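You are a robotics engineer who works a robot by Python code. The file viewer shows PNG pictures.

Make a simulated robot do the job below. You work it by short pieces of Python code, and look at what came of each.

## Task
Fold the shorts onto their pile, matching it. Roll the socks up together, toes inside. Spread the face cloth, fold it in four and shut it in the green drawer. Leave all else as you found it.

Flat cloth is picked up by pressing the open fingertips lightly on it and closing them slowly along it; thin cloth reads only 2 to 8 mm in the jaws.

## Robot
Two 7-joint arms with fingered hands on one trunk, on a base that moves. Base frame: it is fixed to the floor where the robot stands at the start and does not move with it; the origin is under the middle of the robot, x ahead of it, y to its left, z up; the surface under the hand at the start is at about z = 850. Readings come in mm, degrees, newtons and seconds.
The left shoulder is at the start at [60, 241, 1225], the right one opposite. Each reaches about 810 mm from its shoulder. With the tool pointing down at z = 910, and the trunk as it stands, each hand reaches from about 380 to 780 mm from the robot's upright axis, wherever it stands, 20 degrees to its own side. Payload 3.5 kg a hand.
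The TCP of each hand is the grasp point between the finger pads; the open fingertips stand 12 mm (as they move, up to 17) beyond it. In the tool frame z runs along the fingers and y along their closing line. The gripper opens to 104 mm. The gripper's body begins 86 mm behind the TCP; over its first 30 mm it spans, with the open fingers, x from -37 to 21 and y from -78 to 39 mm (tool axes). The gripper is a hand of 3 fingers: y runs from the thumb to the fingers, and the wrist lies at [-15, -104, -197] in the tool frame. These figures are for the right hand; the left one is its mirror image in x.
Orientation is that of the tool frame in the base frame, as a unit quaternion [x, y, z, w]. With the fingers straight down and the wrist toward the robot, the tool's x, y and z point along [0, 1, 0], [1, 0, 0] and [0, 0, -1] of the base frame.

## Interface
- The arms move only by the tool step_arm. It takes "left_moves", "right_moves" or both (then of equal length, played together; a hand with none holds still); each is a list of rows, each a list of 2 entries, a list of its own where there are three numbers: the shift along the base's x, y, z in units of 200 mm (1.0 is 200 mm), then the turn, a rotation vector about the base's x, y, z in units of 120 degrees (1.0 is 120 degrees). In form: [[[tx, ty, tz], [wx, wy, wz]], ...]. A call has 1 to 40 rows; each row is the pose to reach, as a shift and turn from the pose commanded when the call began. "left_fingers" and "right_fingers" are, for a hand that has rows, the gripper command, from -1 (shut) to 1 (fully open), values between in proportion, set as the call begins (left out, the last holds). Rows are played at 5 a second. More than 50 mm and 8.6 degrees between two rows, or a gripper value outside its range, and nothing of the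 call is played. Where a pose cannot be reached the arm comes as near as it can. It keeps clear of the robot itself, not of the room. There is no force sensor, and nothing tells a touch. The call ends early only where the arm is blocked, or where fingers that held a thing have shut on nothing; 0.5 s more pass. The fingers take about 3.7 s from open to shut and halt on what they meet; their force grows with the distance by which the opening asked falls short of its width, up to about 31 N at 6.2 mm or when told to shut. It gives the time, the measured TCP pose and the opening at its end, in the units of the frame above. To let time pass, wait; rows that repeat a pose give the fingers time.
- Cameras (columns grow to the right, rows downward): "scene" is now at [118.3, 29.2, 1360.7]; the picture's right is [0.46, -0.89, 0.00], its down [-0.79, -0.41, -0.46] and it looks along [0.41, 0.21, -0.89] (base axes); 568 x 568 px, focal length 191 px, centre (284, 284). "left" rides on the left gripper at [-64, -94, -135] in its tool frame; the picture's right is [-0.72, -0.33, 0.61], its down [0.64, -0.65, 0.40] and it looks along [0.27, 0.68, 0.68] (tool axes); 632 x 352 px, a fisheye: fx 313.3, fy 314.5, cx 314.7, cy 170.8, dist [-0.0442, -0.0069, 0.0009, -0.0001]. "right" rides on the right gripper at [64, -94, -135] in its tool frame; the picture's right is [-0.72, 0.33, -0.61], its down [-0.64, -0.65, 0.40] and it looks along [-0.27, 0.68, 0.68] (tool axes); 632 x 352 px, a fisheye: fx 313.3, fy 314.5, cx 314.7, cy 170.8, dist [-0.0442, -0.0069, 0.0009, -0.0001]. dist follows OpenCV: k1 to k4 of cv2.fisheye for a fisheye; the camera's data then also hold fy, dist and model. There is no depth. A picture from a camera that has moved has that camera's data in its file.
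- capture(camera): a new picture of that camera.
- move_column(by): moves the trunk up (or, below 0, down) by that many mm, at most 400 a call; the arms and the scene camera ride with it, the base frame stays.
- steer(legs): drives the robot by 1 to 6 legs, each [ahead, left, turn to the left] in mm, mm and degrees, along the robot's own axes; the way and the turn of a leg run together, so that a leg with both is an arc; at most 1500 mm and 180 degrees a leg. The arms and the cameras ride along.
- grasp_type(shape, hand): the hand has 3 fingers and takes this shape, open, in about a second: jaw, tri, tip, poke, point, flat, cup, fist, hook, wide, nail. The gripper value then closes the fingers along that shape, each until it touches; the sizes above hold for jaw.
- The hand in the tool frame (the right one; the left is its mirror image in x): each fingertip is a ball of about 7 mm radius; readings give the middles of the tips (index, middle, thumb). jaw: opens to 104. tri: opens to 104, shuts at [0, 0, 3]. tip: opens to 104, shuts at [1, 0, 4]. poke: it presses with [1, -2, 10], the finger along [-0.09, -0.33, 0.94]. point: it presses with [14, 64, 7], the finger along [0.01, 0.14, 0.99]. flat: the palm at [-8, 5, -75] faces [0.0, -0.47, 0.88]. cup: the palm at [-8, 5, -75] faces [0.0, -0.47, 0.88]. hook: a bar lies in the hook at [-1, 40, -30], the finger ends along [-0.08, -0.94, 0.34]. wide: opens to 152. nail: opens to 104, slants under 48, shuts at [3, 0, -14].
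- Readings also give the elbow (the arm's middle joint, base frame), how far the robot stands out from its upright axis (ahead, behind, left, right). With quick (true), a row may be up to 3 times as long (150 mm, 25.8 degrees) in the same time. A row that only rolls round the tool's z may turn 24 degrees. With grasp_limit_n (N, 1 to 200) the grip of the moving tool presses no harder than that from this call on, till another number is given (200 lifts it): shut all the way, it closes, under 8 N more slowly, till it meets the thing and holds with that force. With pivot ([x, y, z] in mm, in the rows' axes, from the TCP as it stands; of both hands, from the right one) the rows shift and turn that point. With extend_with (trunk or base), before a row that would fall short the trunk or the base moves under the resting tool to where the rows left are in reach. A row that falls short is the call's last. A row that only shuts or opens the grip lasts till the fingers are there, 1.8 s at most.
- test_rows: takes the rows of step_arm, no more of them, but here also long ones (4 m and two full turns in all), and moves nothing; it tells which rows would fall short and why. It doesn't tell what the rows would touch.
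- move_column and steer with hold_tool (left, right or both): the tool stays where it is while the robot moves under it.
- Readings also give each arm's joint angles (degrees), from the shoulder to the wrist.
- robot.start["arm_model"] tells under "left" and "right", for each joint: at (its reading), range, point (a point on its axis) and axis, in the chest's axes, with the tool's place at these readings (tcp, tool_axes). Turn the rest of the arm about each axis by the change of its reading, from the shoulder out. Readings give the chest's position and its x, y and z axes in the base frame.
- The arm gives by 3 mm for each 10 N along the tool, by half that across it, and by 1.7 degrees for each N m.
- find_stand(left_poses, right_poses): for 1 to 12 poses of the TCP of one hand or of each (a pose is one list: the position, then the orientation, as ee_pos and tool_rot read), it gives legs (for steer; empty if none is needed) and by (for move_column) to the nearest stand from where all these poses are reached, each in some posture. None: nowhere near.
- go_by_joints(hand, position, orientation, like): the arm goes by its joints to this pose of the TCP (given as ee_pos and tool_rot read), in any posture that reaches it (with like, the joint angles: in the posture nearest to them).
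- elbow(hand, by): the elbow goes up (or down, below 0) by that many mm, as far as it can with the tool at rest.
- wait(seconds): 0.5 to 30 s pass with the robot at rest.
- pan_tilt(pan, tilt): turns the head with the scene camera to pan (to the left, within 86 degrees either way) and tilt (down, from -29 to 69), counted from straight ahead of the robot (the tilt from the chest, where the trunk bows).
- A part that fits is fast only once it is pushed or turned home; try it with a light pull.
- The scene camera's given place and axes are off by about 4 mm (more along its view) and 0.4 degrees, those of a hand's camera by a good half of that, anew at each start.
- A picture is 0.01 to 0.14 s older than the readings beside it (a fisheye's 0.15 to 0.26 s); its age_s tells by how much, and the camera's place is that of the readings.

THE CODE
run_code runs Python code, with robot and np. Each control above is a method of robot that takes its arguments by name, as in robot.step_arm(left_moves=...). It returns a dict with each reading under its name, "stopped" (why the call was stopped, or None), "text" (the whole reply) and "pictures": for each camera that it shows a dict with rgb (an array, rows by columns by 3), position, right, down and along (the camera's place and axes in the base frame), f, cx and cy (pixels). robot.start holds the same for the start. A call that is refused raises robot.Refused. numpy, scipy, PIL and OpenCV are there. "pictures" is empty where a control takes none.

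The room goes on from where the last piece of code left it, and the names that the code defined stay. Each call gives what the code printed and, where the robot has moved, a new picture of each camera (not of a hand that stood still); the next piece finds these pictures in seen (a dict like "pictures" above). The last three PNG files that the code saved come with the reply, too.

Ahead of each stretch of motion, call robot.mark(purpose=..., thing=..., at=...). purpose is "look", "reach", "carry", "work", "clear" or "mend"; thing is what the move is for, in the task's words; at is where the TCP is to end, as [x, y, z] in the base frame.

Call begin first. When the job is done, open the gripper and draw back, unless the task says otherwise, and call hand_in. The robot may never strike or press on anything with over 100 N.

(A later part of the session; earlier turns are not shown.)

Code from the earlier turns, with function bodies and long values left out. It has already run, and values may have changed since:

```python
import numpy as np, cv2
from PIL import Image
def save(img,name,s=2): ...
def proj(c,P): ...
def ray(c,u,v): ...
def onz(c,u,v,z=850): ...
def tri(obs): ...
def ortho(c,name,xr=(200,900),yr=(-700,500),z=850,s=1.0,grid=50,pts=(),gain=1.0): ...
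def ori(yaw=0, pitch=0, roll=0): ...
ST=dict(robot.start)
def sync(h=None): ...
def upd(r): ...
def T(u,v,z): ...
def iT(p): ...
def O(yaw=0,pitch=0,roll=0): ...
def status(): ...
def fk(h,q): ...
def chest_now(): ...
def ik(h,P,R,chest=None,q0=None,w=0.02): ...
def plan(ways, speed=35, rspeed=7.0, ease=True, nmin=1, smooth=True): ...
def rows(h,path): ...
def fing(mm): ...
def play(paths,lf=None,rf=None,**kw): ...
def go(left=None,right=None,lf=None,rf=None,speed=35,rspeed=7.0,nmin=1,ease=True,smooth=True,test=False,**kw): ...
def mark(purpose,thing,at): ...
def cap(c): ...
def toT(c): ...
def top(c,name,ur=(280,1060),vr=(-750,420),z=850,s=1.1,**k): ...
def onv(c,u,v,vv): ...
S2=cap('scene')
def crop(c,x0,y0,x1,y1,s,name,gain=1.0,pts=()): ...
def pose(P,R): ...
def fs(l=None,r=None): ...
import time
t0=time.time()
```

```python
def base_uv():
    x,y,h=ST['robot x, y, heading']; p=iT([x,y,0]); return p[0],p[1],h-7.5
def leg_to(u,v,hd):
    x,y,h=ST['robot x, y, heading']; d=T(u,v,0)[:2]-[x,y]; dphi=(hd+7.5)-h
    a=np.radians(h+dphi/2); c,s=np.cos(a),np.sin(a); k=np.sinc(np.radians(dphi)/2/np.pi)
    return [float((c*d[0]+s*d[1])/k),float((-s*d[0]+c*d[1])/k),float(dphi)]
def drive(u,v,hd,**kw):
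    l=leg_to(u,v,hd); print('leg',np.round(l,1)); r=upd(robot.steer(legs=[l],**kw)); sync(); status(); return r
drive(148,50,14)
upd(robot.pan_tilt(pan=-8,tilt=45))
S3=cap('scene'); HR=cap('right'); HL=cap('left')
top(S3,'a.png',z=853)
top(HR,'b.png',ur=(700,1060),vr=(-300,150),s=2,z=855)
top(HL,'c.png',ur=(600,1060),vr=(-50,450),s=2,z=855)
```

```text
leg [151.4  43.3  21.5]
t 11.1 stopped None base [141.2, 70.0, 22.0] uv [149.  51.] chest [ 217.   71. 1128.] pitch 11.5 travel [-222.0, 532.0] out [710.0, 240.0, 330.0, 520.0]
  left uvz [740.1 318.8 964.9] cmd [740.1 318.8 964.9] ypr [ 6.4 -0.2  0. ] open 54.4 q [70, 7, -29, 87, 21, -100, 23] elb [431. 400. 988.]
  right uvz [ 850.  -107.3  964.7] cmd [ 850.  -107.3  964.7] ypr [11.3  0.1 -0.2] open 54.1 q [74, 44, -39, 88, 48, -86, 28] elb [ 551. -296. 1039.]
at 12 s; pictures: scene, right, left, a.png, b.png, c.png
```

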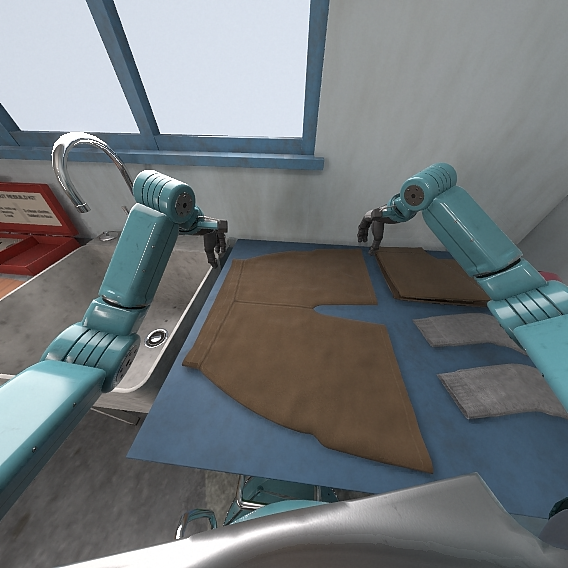

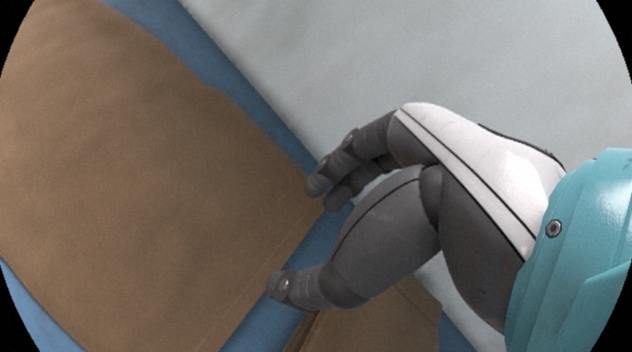

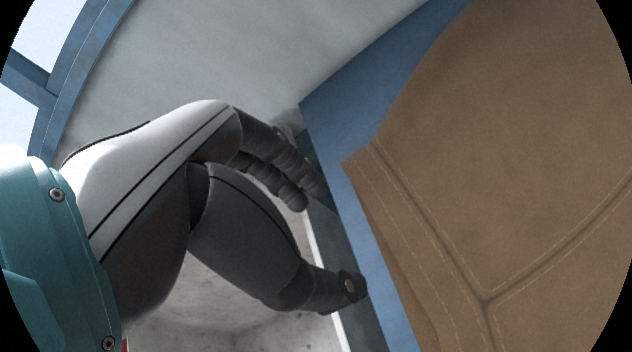

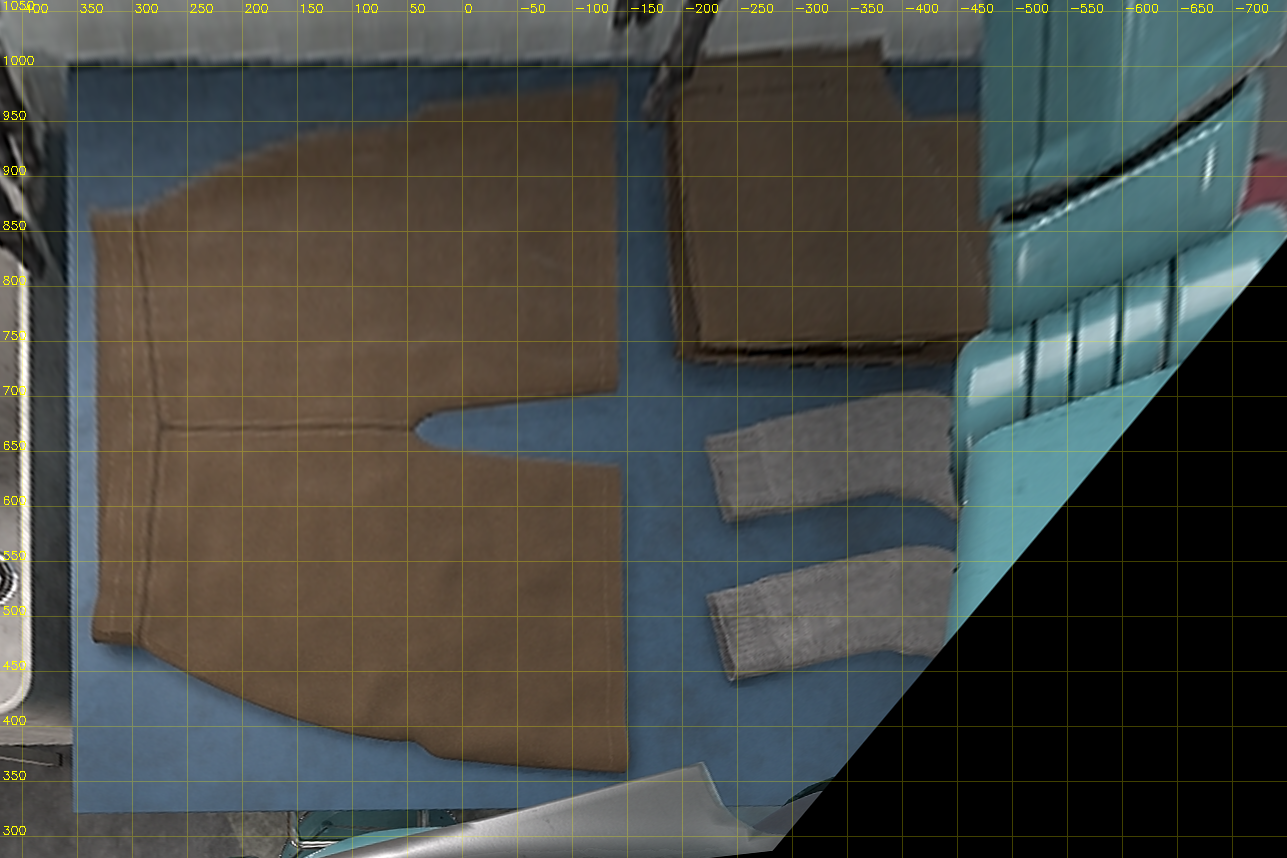

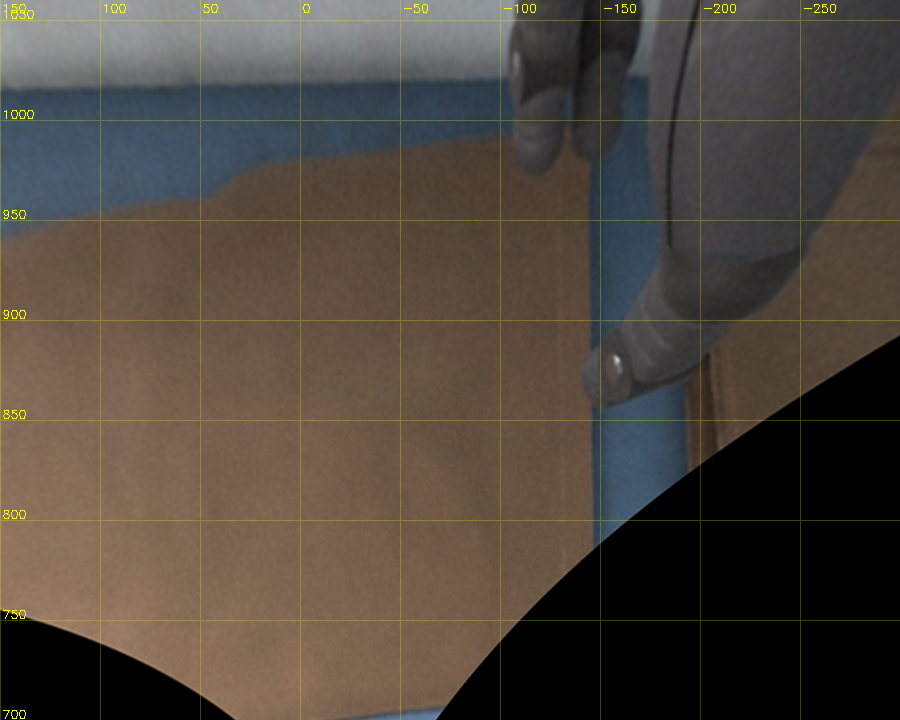

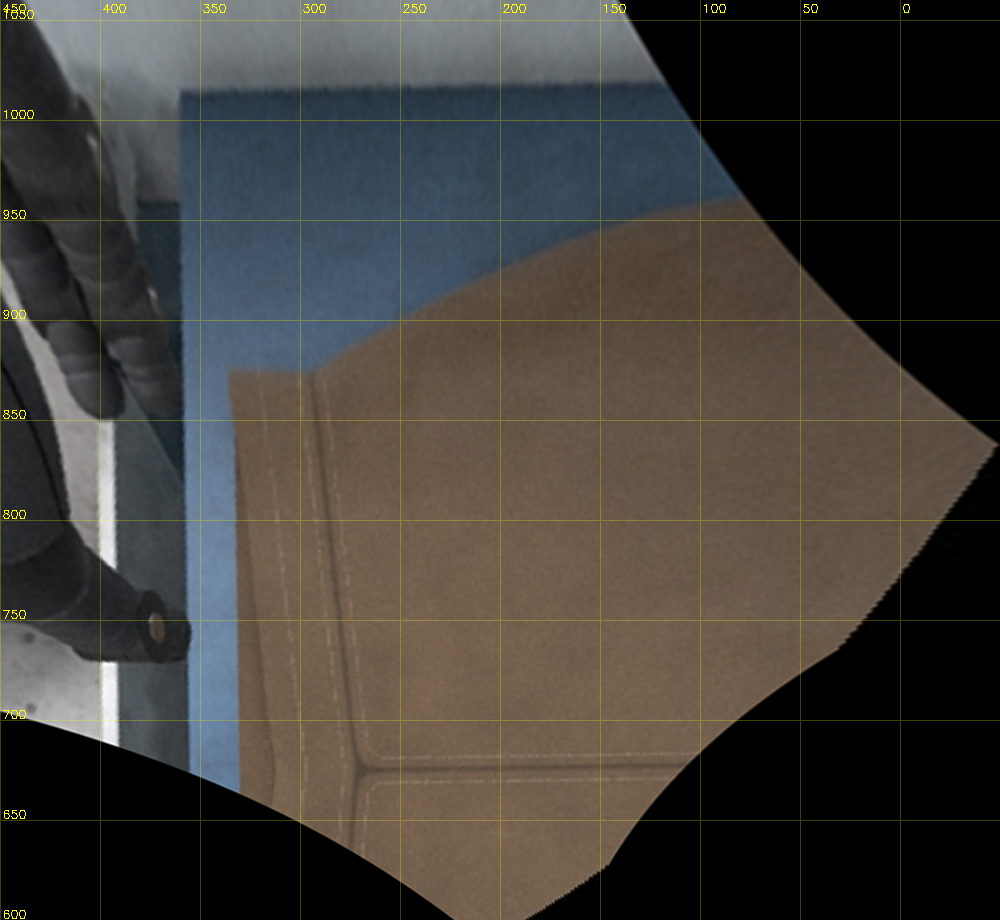

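```python
gl=(839,310); gr=(958,-122)
L=[(T(gl[0]-8,gl[1],905),O(0,1)),(T(*gl,866),O(0,1))]; Rr=[(T(gr[0]-8,gr[1],905),O(4,1)),(T(*gr,866),O(4,1))]
go(L,Rr,test=True)
mark("reach","shorts",T(*gr,861))
go(L,Rr,speed=[30,15]); status()
go([(T(*gl,860),O(0,1))],[(T(*gr,860),O(4,1))],nmin=2); status()
print(ST['left_fingertips'],ST['right_fingertips'])
```

```text
6 rows; every row is in reach
left fingertips at the last pose, as now bent (base frame): [[826.0, 415.0, 863.0], [824.0, 432.0, 863.0], [756.0, 412.0, 862.0]]
right fingertips at the last pose, as now bent (base frame): [[998.0, 17.0, 863.0], [1001.0, 0.0, 863.0], [931.0, -3.0, 863.0]]
t 14.5 stopped None base [141.5, 70.2, 22.0] uv [149.  51.] chest [ 217.   71. 1128.] pitch 11.4 travel [-222.0, 532.0] out [810.0, 240.0, 300.0, 440.0]
  left uvz [838.7 309.9 866.3] cmd [839. 310. 866.] ypr [0.2 1.1 0. ] open 54.4 q [78, 0, -38, 45, 27, -66, 13] elb [ 456.  364. 1023.]
  right uvz [ 958.2 -122.1  866. ] cmd [ 958. -122.  866.] ypr [ 4.1  1.  -0.2] open 54.1 q [79, 28, -42, 44, 40, -62, 17] elb [ 581. -214. 1038.]
t 15.3 stopped None base [141.5, 70.2, 22.0] uv [149.  51.] chest [ 217.   70. 1128.] pitch 11.4 travel [-222.0, 532.0] out [810.0, 240.0, 300.0, 440.0]
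  left uvz [838.5 309.8 863.1] cmd [839. 310. 860.] ypr [0.2 1.1 0. ] open 54.1 q [77, 0, -38, 44, 27, -65, 12] elb [ 456.  363. 1022.]
  right uvz [ 957.9 -121.9  863.4] cmd [ 958. -122.  860.] ypr [ 4.1  1.  -0.2] open 54.1 q [79, 28, -42, 44, 40, -62, 16] elb [ 581. -213. 1038.]
[[-6.0, 34.3, 3.6], [11.2, 34.2, 4.6], [0.3, -35.4, 2.7]] [[5.8, 34.1, 3.8], [-11.7, 34.1, 4.5], [0.3, -35.5, 2.6]]
at 15 s; pictures: scene, right, left
```

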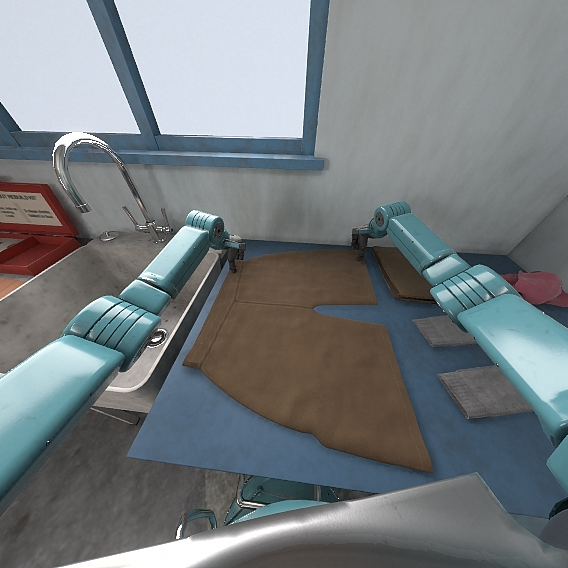

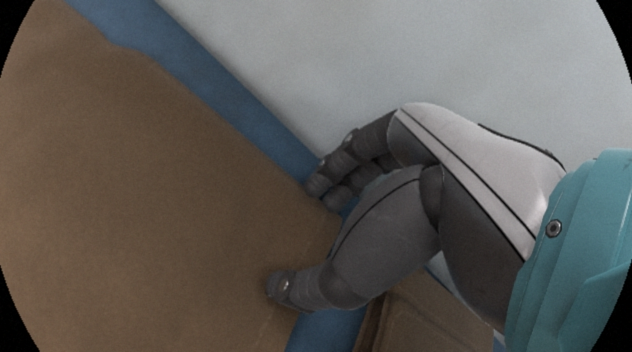

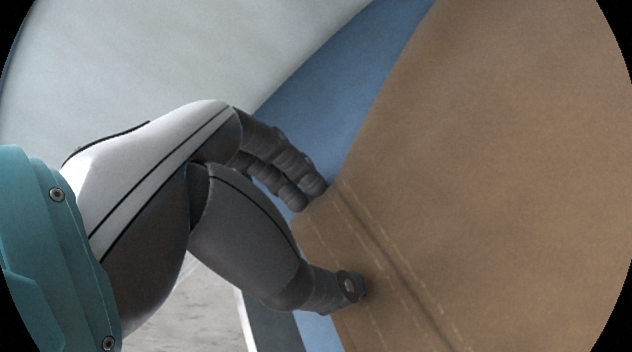

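```python
go([(T(*gl,861),O(0,1))],[(T(*gr,861),O(4,1))],nmin=12,lf=0,rf=0); status()
print(ST['left_fingertips'],ST['right_fingertips'])
def hands(name='a.png',hs=('left','right'),s=3,gain=1.4):
    ims=[]
    for h in hs:
        c=cap(h); x0=170 if h=='right' else 200
        im=np.clip(c['rgb'][110:352,x0:x0+260].astype(float)*gain,0,255).astype(np.uint8)
        ims.append(cv2.resize(im,None,fx=s,fy=s,interpolation=cv2.INTER_CUBIC))
    Image.fromarray(np.hstack(ims)).save(name)
hands(s=2.5)
```

```text
t 20.2 stopped None base [141.5, 70.2, 22.0] uv [149.  51.] chest [ 216.   70. 1128.] pitch 11.4 travel [-222.0, 532.0] out [780.0, 240.0, 300.0, 440.0]
  left uvz [839.  308.8 865. ] cmd [839. 310. 861.] ypr [ 0.2  1.2 -0.2] open 0.0 q [78, 0, -38, 44, 27, -65, 12] elb [ 456.  363. 1022.]
  right uvz [ 958.2 -121.2  864.1] cmd [ 958. -122.  861.] ypr [ 4.1  1.1 -0. ] open 0.0 q [79, 28, -42, 44, 40, -61, 17] elb [ 581. -213. 1037.]
[[-6.5, 0.8, 4.8], [11.9, 1.4, 4.0], [-0.1, -15.4, 4.2]] [[6.2, 0.8, 2.8], [-10.1, 0.2, 2.7], [2.2, -13.3, 3.2]]
at 20 s; pictures: scene, right, left, a.png
```

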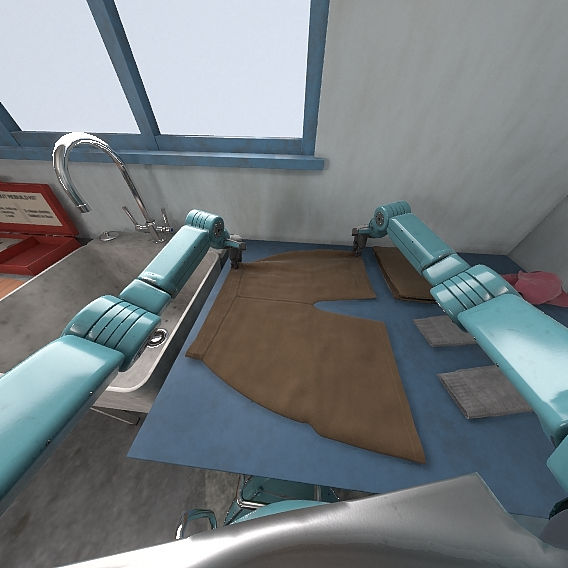

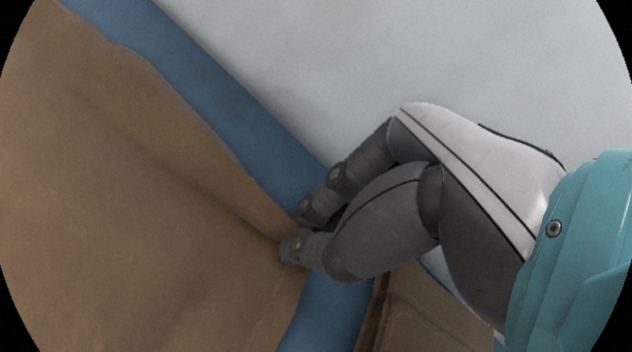

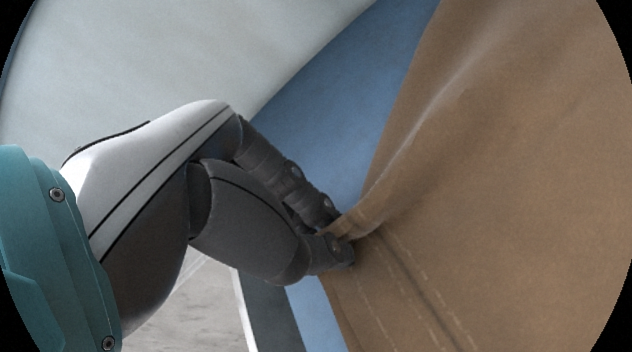

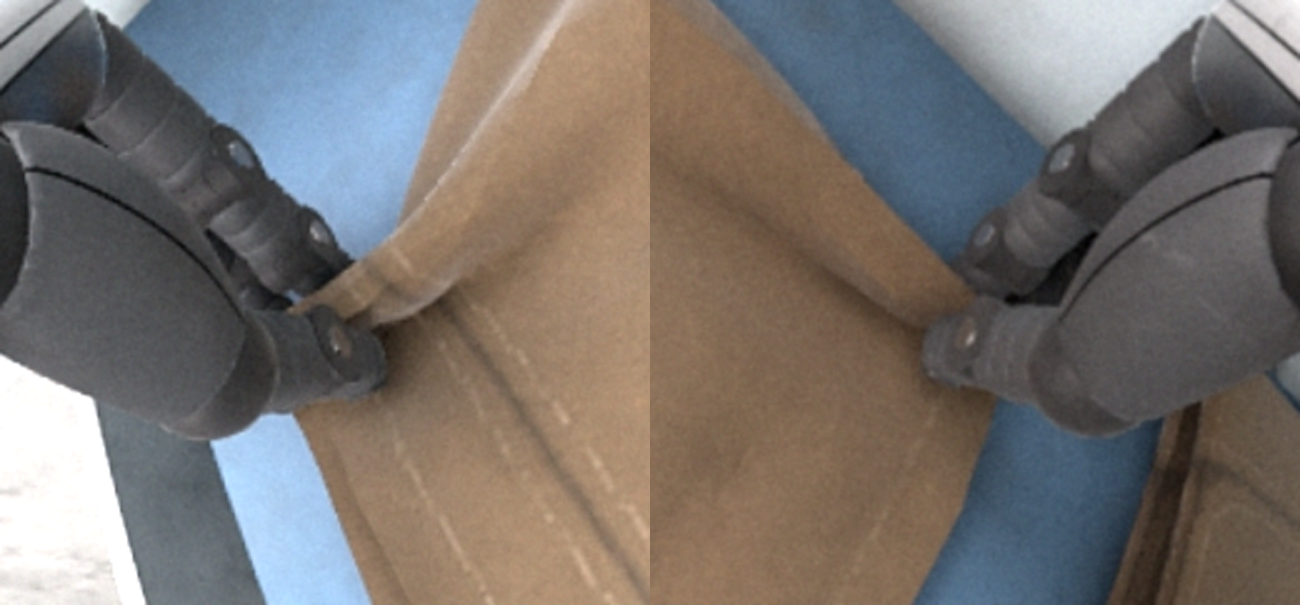

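```python
mark("work","shorts",T(440,-122,872))
go([(T(832,310,885),O(0,2)),(T(812,310,925),O(0,8))],[(T(954,-121,895),O(4,2)),(T(925,-120,960),O(3,10))],speed=18); status()
S4=cap('scene'); top(S4,'b.png',z=853,vr=(-350,420),s=1.2,gain=1.3); hands(s=2.5)
```

```text
t 22.1 stopped None base [141.5, 70.2, 22.0] uv [149.  51.] chest [ 217.   70. 1128.] pitch 11.4 travel [-222.0, 532.0] out [750.0, 240.0, 340.0, 490.0]
  left uvz [811.7 310.5 925.1] cmd [812. 310. 925.] ypr [0.2 8.2 0. ] open 0.0 q [72, 8, -36, 72, 24, -75, 19] elb [434. 400. 994.]
  right uvz [ 924.5 -119.7  959.8] cmd [ 925. -120.  960.] ypr [ 3.1  9.9 -0.1] open 0.0 q [76, 40, -41, 76, 36, -73, 31] elb [ 562. -274. 1037.]
at 22 s; pictures: scene, right, left, b.png, a.png
```

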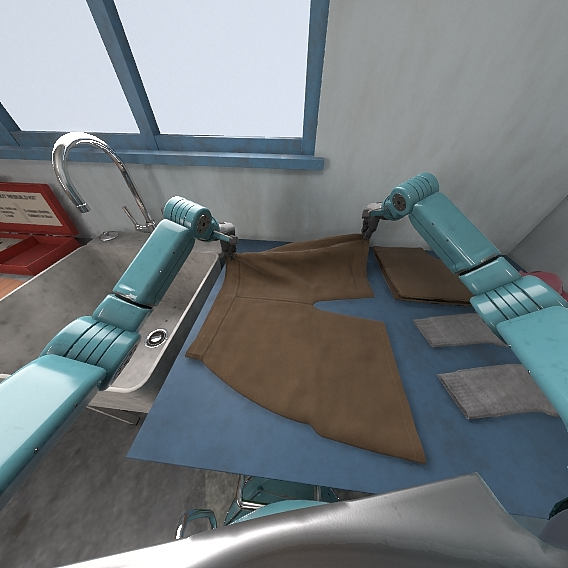

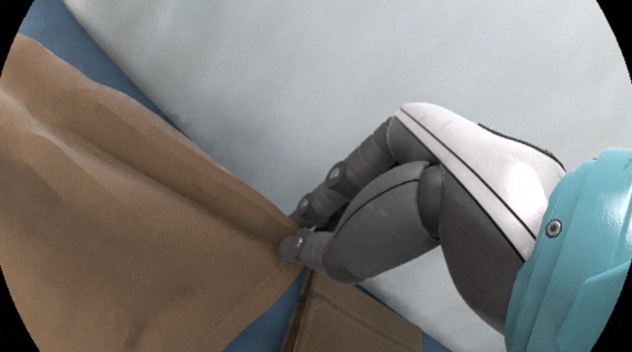

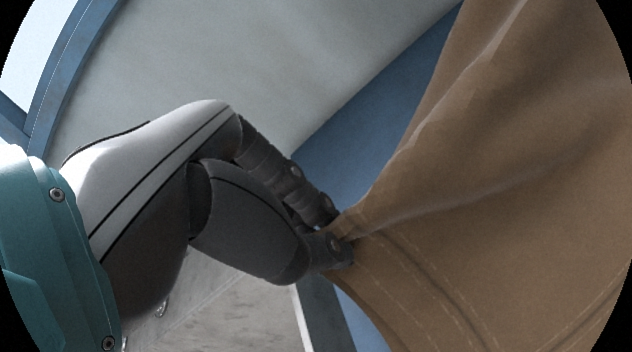

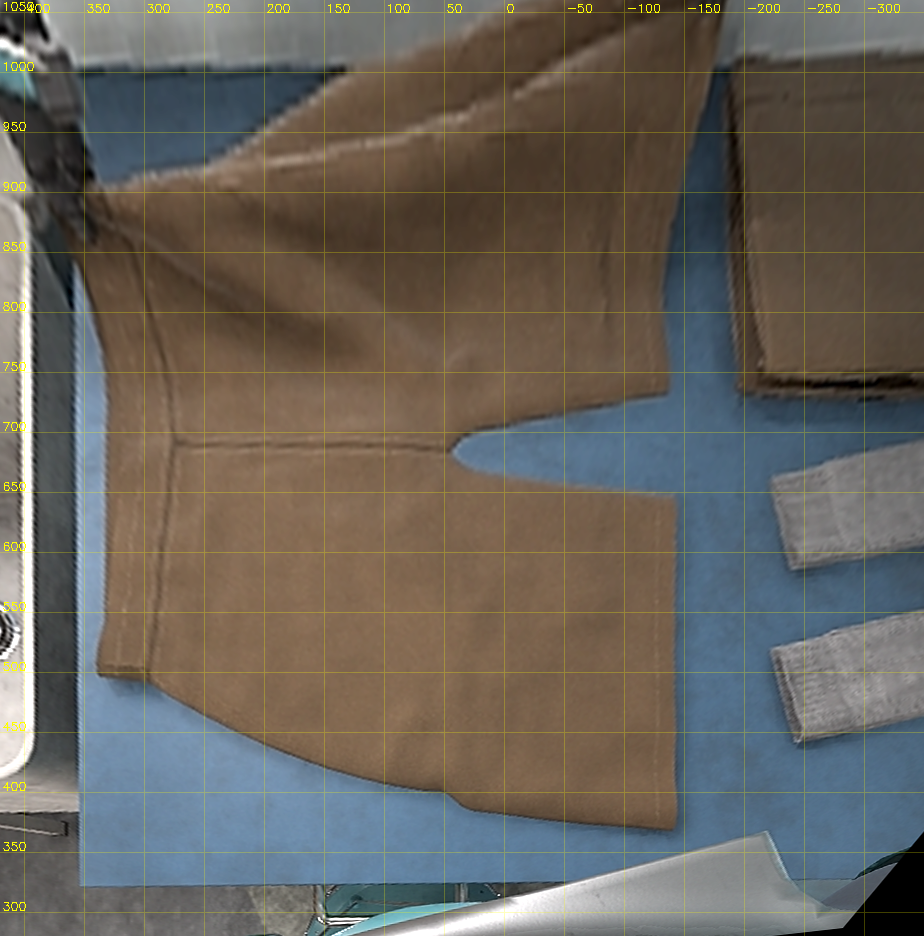

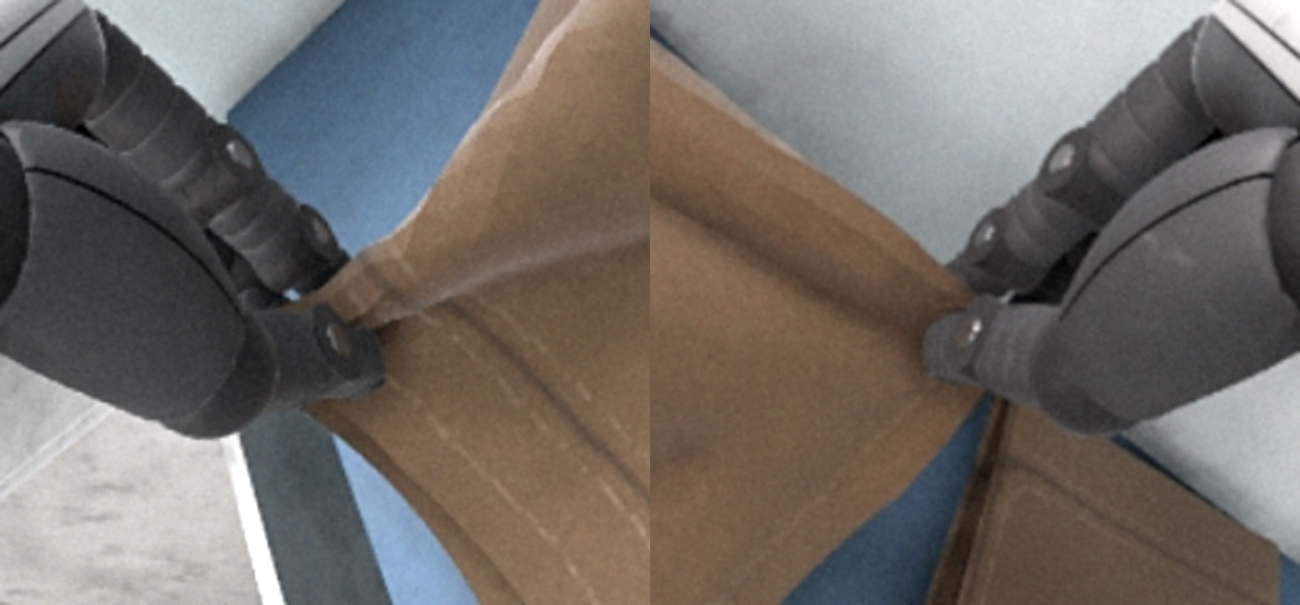

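```python
go([(T(770,310,957),O(7,20))],[(T(880,-121,1015),O(6,15)),(T(825,-121,1055),O(9,22))][1:],speed=25)
def ride(l0,r0,l1,r1):
    l0,r0,l1,r1=map(np.array,(l0,r0,l1,r1)); a=np.arctan2(*(l1-r1)[::-1])-np.arctan2(*(l0-r0)[::-1])
    b=np.array(base_uv()[:2])-(l0+r0)/2; c,s=np.cos(a),np.sin(a)
    q=(l1+r1)/2+np.array([c*b[0]-s*b[1],s*b[0]+c*b[1]]); return q[0],q[1],base_uv()[2]+np.degrees(a)
tg=ride((770,310),(825,-121),(622,310),(565,-121)); print(tg)
drive(*tg)
S5=cap('scene'); top(S5,'b.png',z=853,vr=(-350,420),s=1.2,gain=1.3)
```

```text
(np.float64(-44.113540426639474), np.float64(218.17554957311563), np.float64(-0.30590302293503413))
leg [-171.9  190.2  -14.8]
t 26.3 stopped None base [-76.7, 213.4, 7.0] uv [-48. 222.] chest [  25.  220. 1128.] pitch 11.4 travel [-222.0, 532.0] out [700.0, 240.0, 370.0, 560.0]
  left uvz [620.4 310.4 957.1] cmd [620.4 310.4 957.1] ypr [-7.8 19.8  0.1] open 0.0 q [64, 15, -39, 97, 14, -80, 35] elb [294. 520. 961.]
  right uvz [ 563.7 -120.  1055.5] cmd [ 563.7 -120.  1055.5] ypr [-5.9 22.   0. ] open 0.0 q [69, 56, -32, 113, 41, -81, 41] elb [ 209. -262. 1046.]
at 27 s; pictures: scene, right, left, b.png
```

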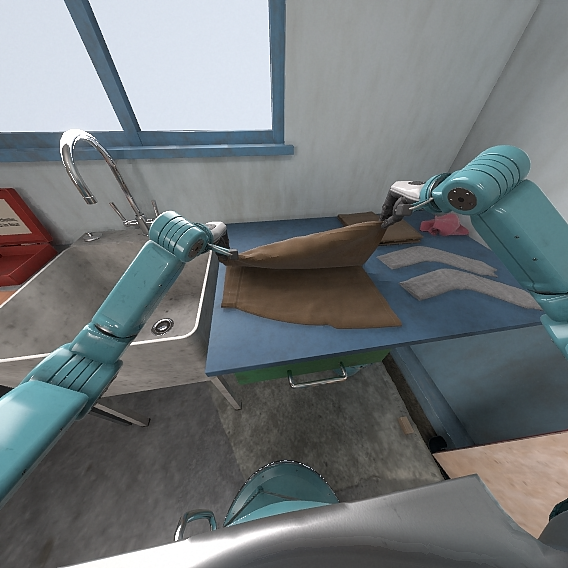

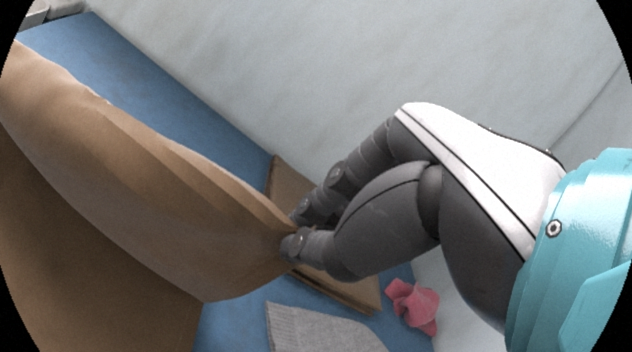

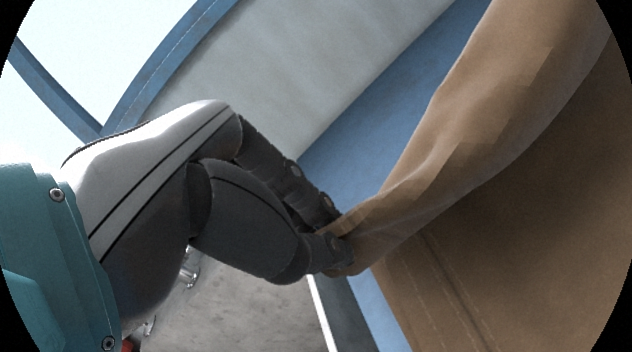

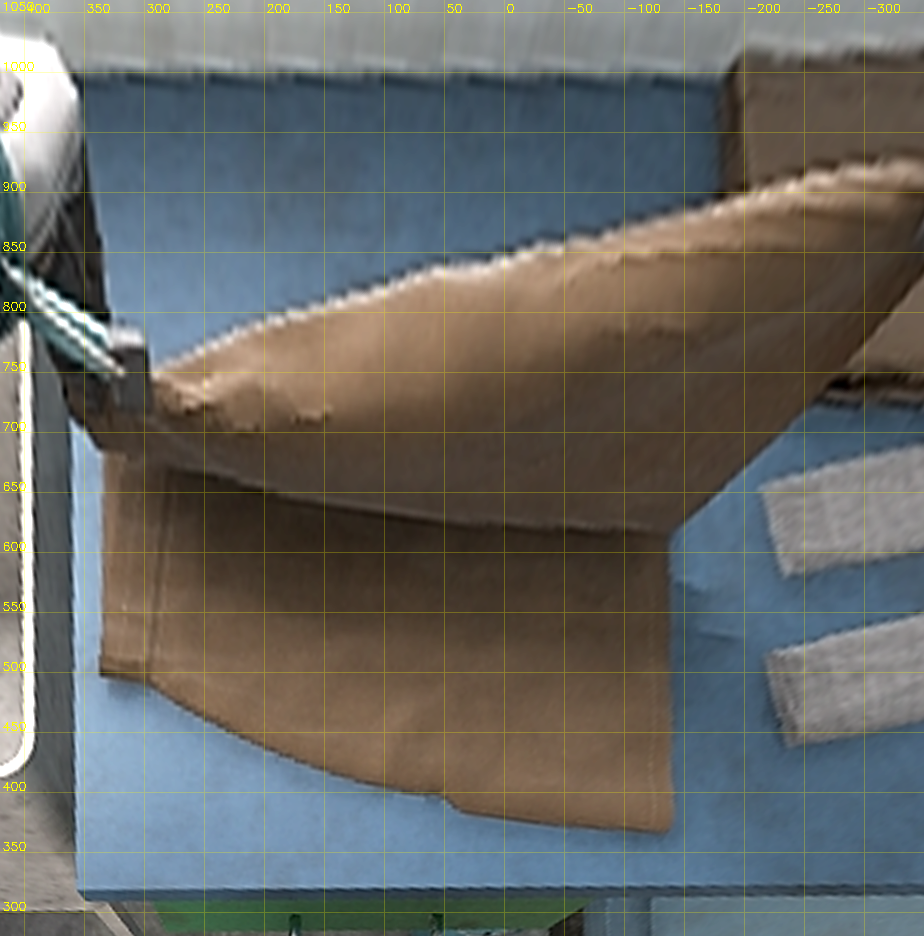

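```python
L=[(T(585,310,925),O(-3,28)),(T(560,310,884),O(0,32))]; Rr=[(T(480,-121,975),O(2,28)),(T(432,-121,888),O(6,32))]
go(L,Rr,test=True)
go(L,Rr,speed=[26,20]); status()
S6=cap('scene'); top(S6,'b.png',z=858,ur=(280,800),vr=(-300,420),s=1.7,gain=1.3); hands(s=2.5)
P,e=tri([(S5,432,453),(S2,338,380)]); print(iT(P),e)
```

```text
8 rows; every row is in reach
left fingertips at the last pose, as now bent (base frame): [[519.0, 375.0, 881.0], [516.0, 393.0, 881.0], [504.0, 378.0, 873.0]]
right fingertips at the last pose, as now bent (base frame): [[447.0, -57.0, 886.0], [448.0, -74.0, 885.0], [435.0, -64.0, 879.0]]
t 29.7 stopped None base [-77.1, 213.7, 7.0] uv [-49. 222.] chest [  25.  220. 1128.] pitch 11.4 travel [-222.0, 532.0] out [630.0, 240.0, 380.0, 610.0]
  left uvz [559.4 310.1 883.8] cmd [560. 310. 884.] ypr [-0.2 31.9  0.3] open 0.0 q [43, 18, -46, 112, -16, -75, 51] elb [218. 535. 886.]
  right uvz [ 431.9 -120.6  888.1] cmd [ 432. -121.  888.] ypr [ 5.7 31.8 -0.1] open 0.0 q [19, 95, -41, 136, -20, -40, 106] elb [  61. -323. 1134.]
[ 131.44307148 -626.92069347 -131.68285318] [np.float64(28.675396591758528), np.float64(28.675396591758574)]
at 30 s; pictures: scene, right, left, b.png, a.png
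```

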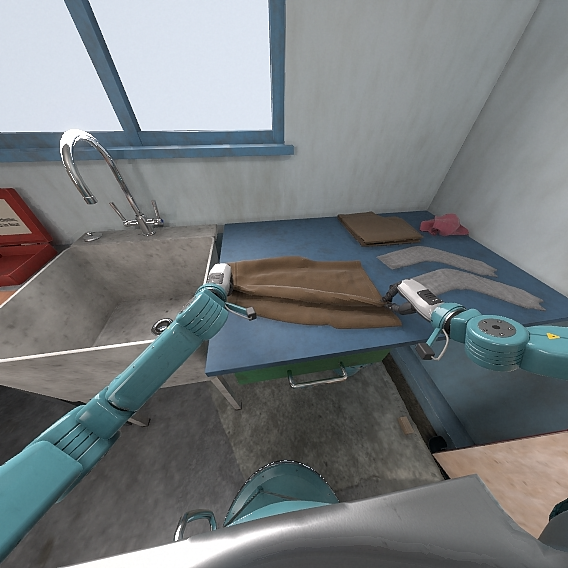

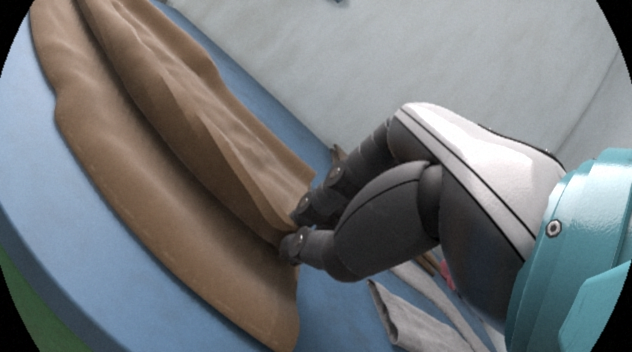

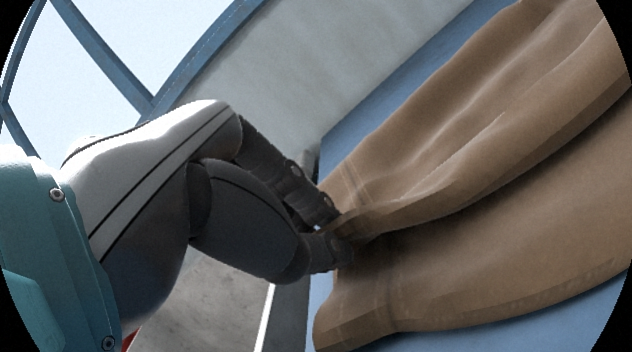

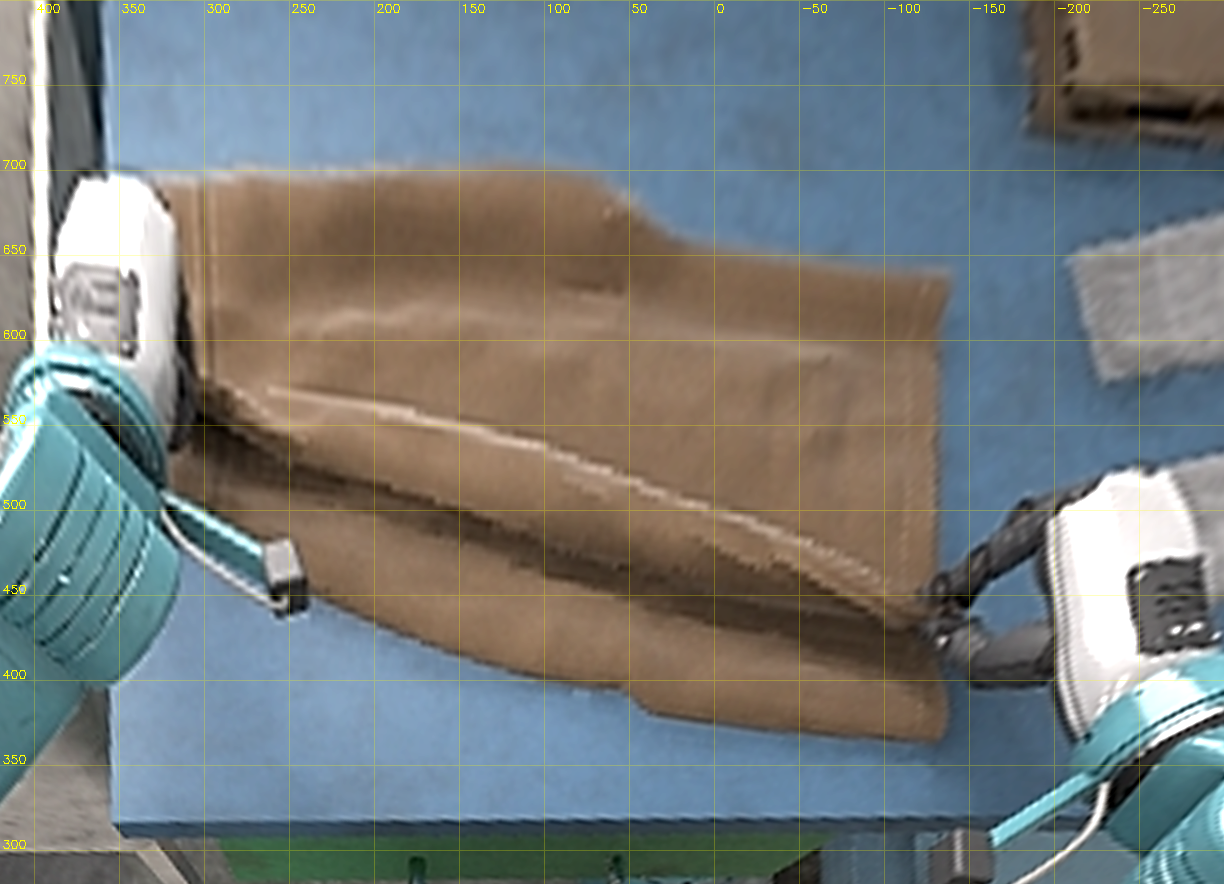

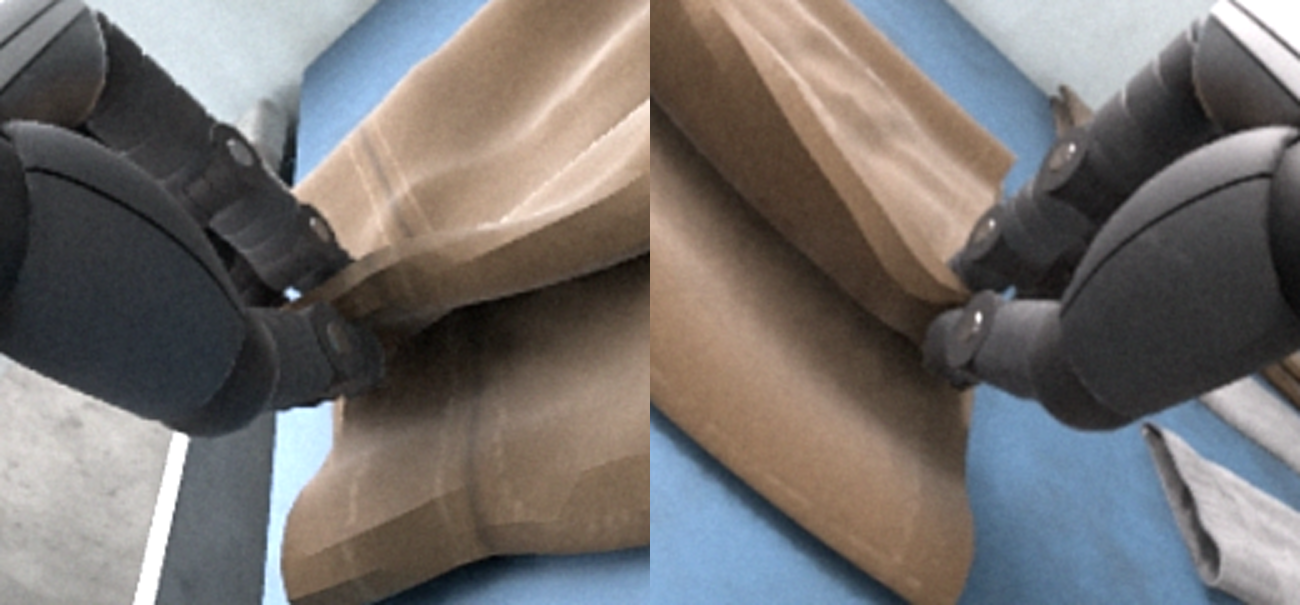

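```python
mark("clear","shorts",T(375,-135,960))
go([(T(556,310,887),O(0,32))],[(T(428,-121,889),O(7,32))],lf=42,rf=42,nmin=8)
hands('c.png',s=2.5)
L=[(T(490,310,893),O(0,28)),(T(470,325,960),O(0,20))]; Rr=[(T(368,-122,893),O(20,28)),(T(372,-160,960),O(22,20))]
go(L,Rr,test=True)
go(L,Rr,speed=[16,28]); status()
S7=cap('scene'); top(S7,'b.png',z=858,ur=(280,800),vr=(-300,420),s=1.7,gain=1.3)
```

```text
5 rows; every row is in reach
left fingertips at the last pose, as now bent (base frame): [[452.0, 381.0, 966.0], [450.0, 398.0, 966.0], [398.0, 380.0, 947.0]]
right fingertips at the last pose, as now bent (base frame): [[411.0, -91.0, 966.0], [419.0, -106.0, 966.0], [367.0, -123.0, 947.0]]
t 34.3 stopped None base [-77.1, 213.7, 7.0] uv [-49. 222.] chest [  25.  220. 1128.] pitch 11.5 travel [-222.0, 532.0] out [570.0, 240.0, 370.0, 580.0]
  left uvz [470.7 324.6 960. ] cmd [470. 325. 960.] ypr [-0.2 20.  -0. ] open 42.6 q [50, 15, -39, 133, -1, -108, 42] elb [246. 522. 905.]
  right uvz [ 372.2 -160.6  958.8] cmd [ 372. -160.  960.] ypr [21.9 20.1 -0.1] open 42.2 q [43, 120, -54, 134, -52, 3, 149] elb [ -13. -292. 1245.]
at 34 s; pictures: scene, right, left, c.png, b.png
```

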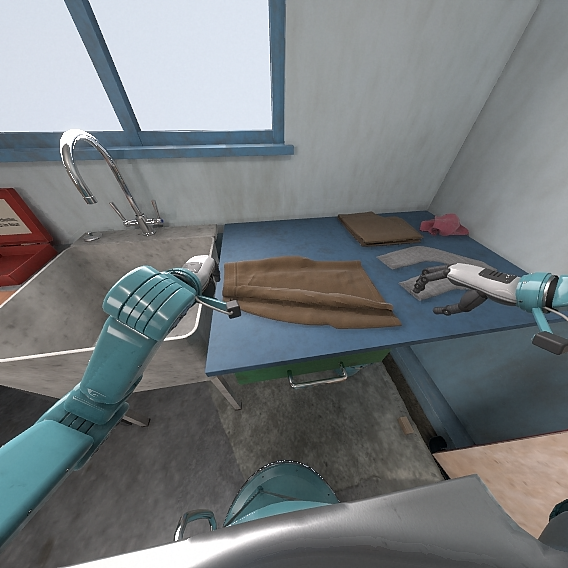

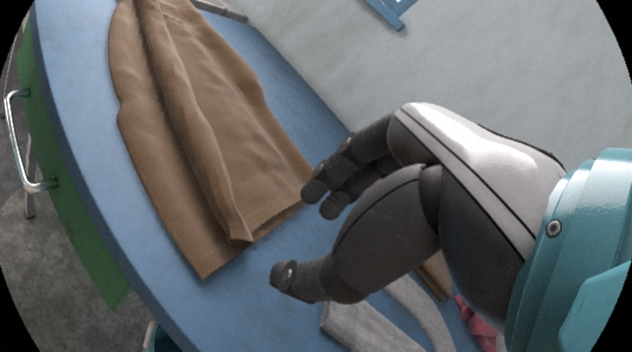

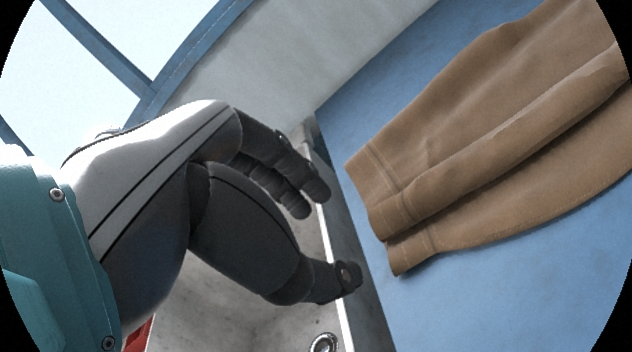

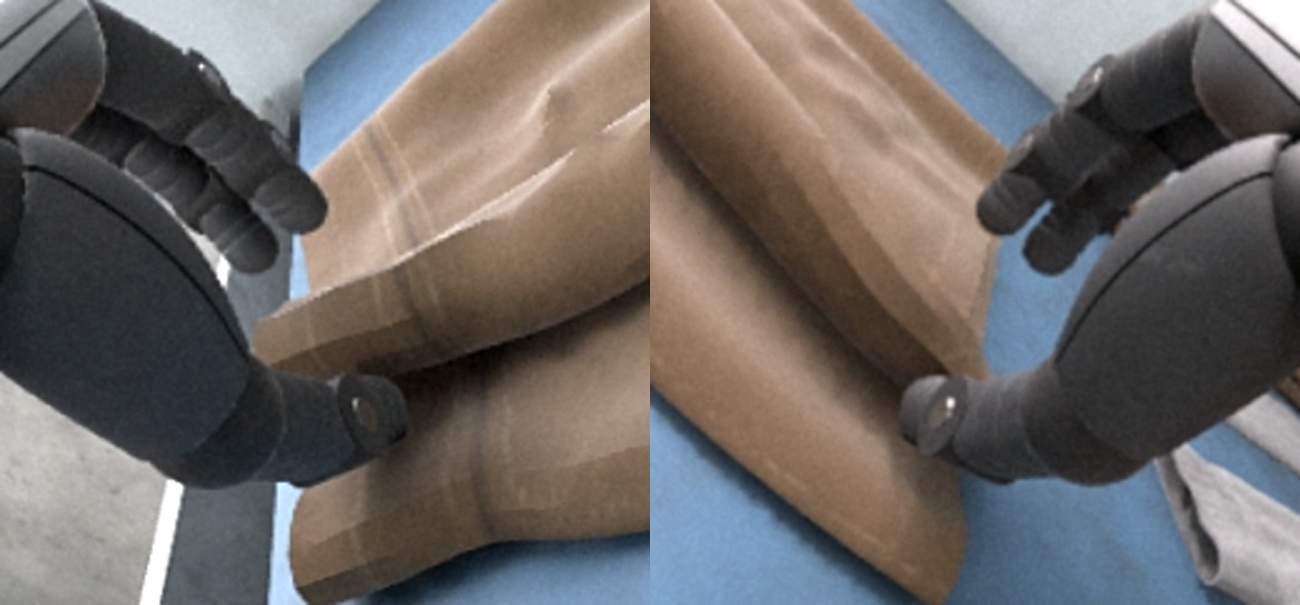

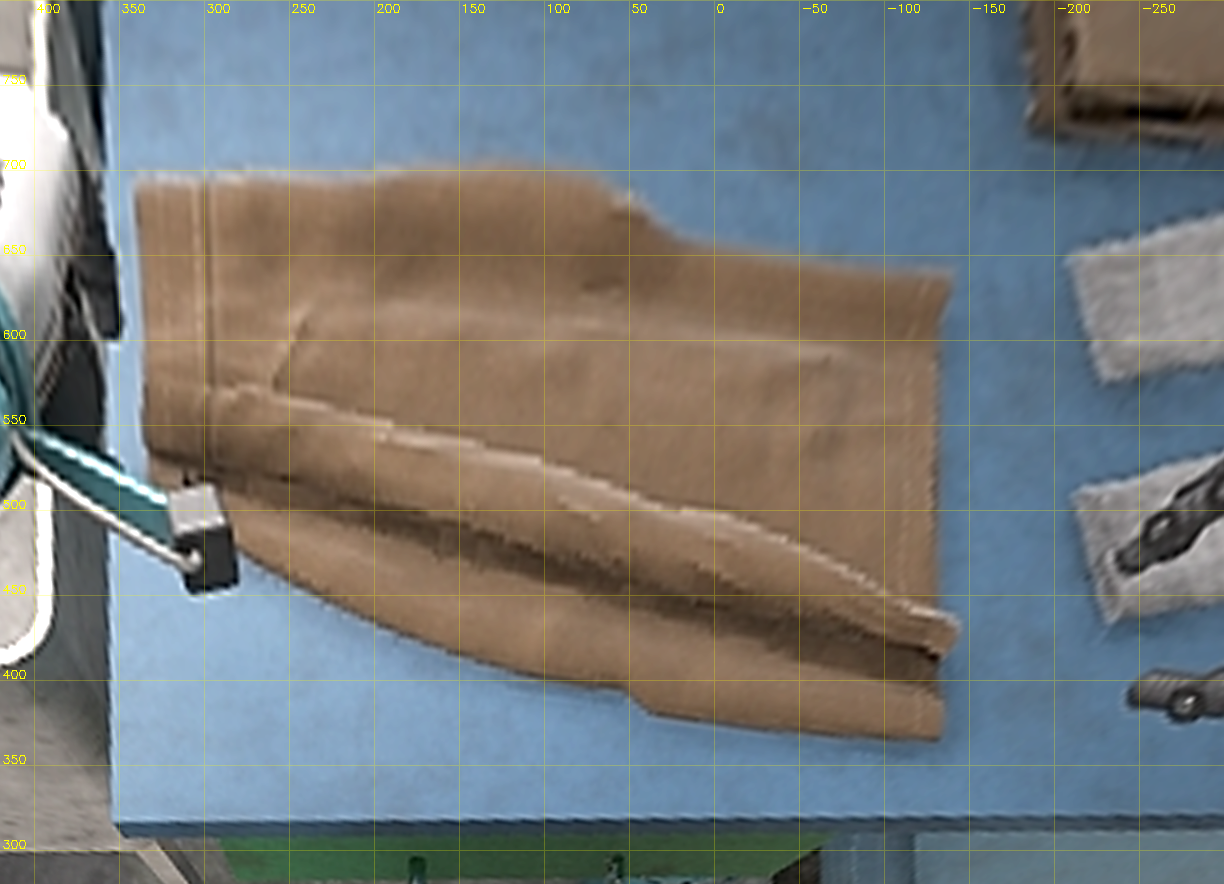

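```python
HR=cap('right');HL=cap('left')
crop(HR,90,60,350,300,4,'a.png',1.3); crop(HL,320,40,632,300,4,'b.png',1.3); crop(S7,205,240,425,345,6,'c.png',1.3)
```

```text
at 34 s; pictures: a.png, b.png, c.png
```

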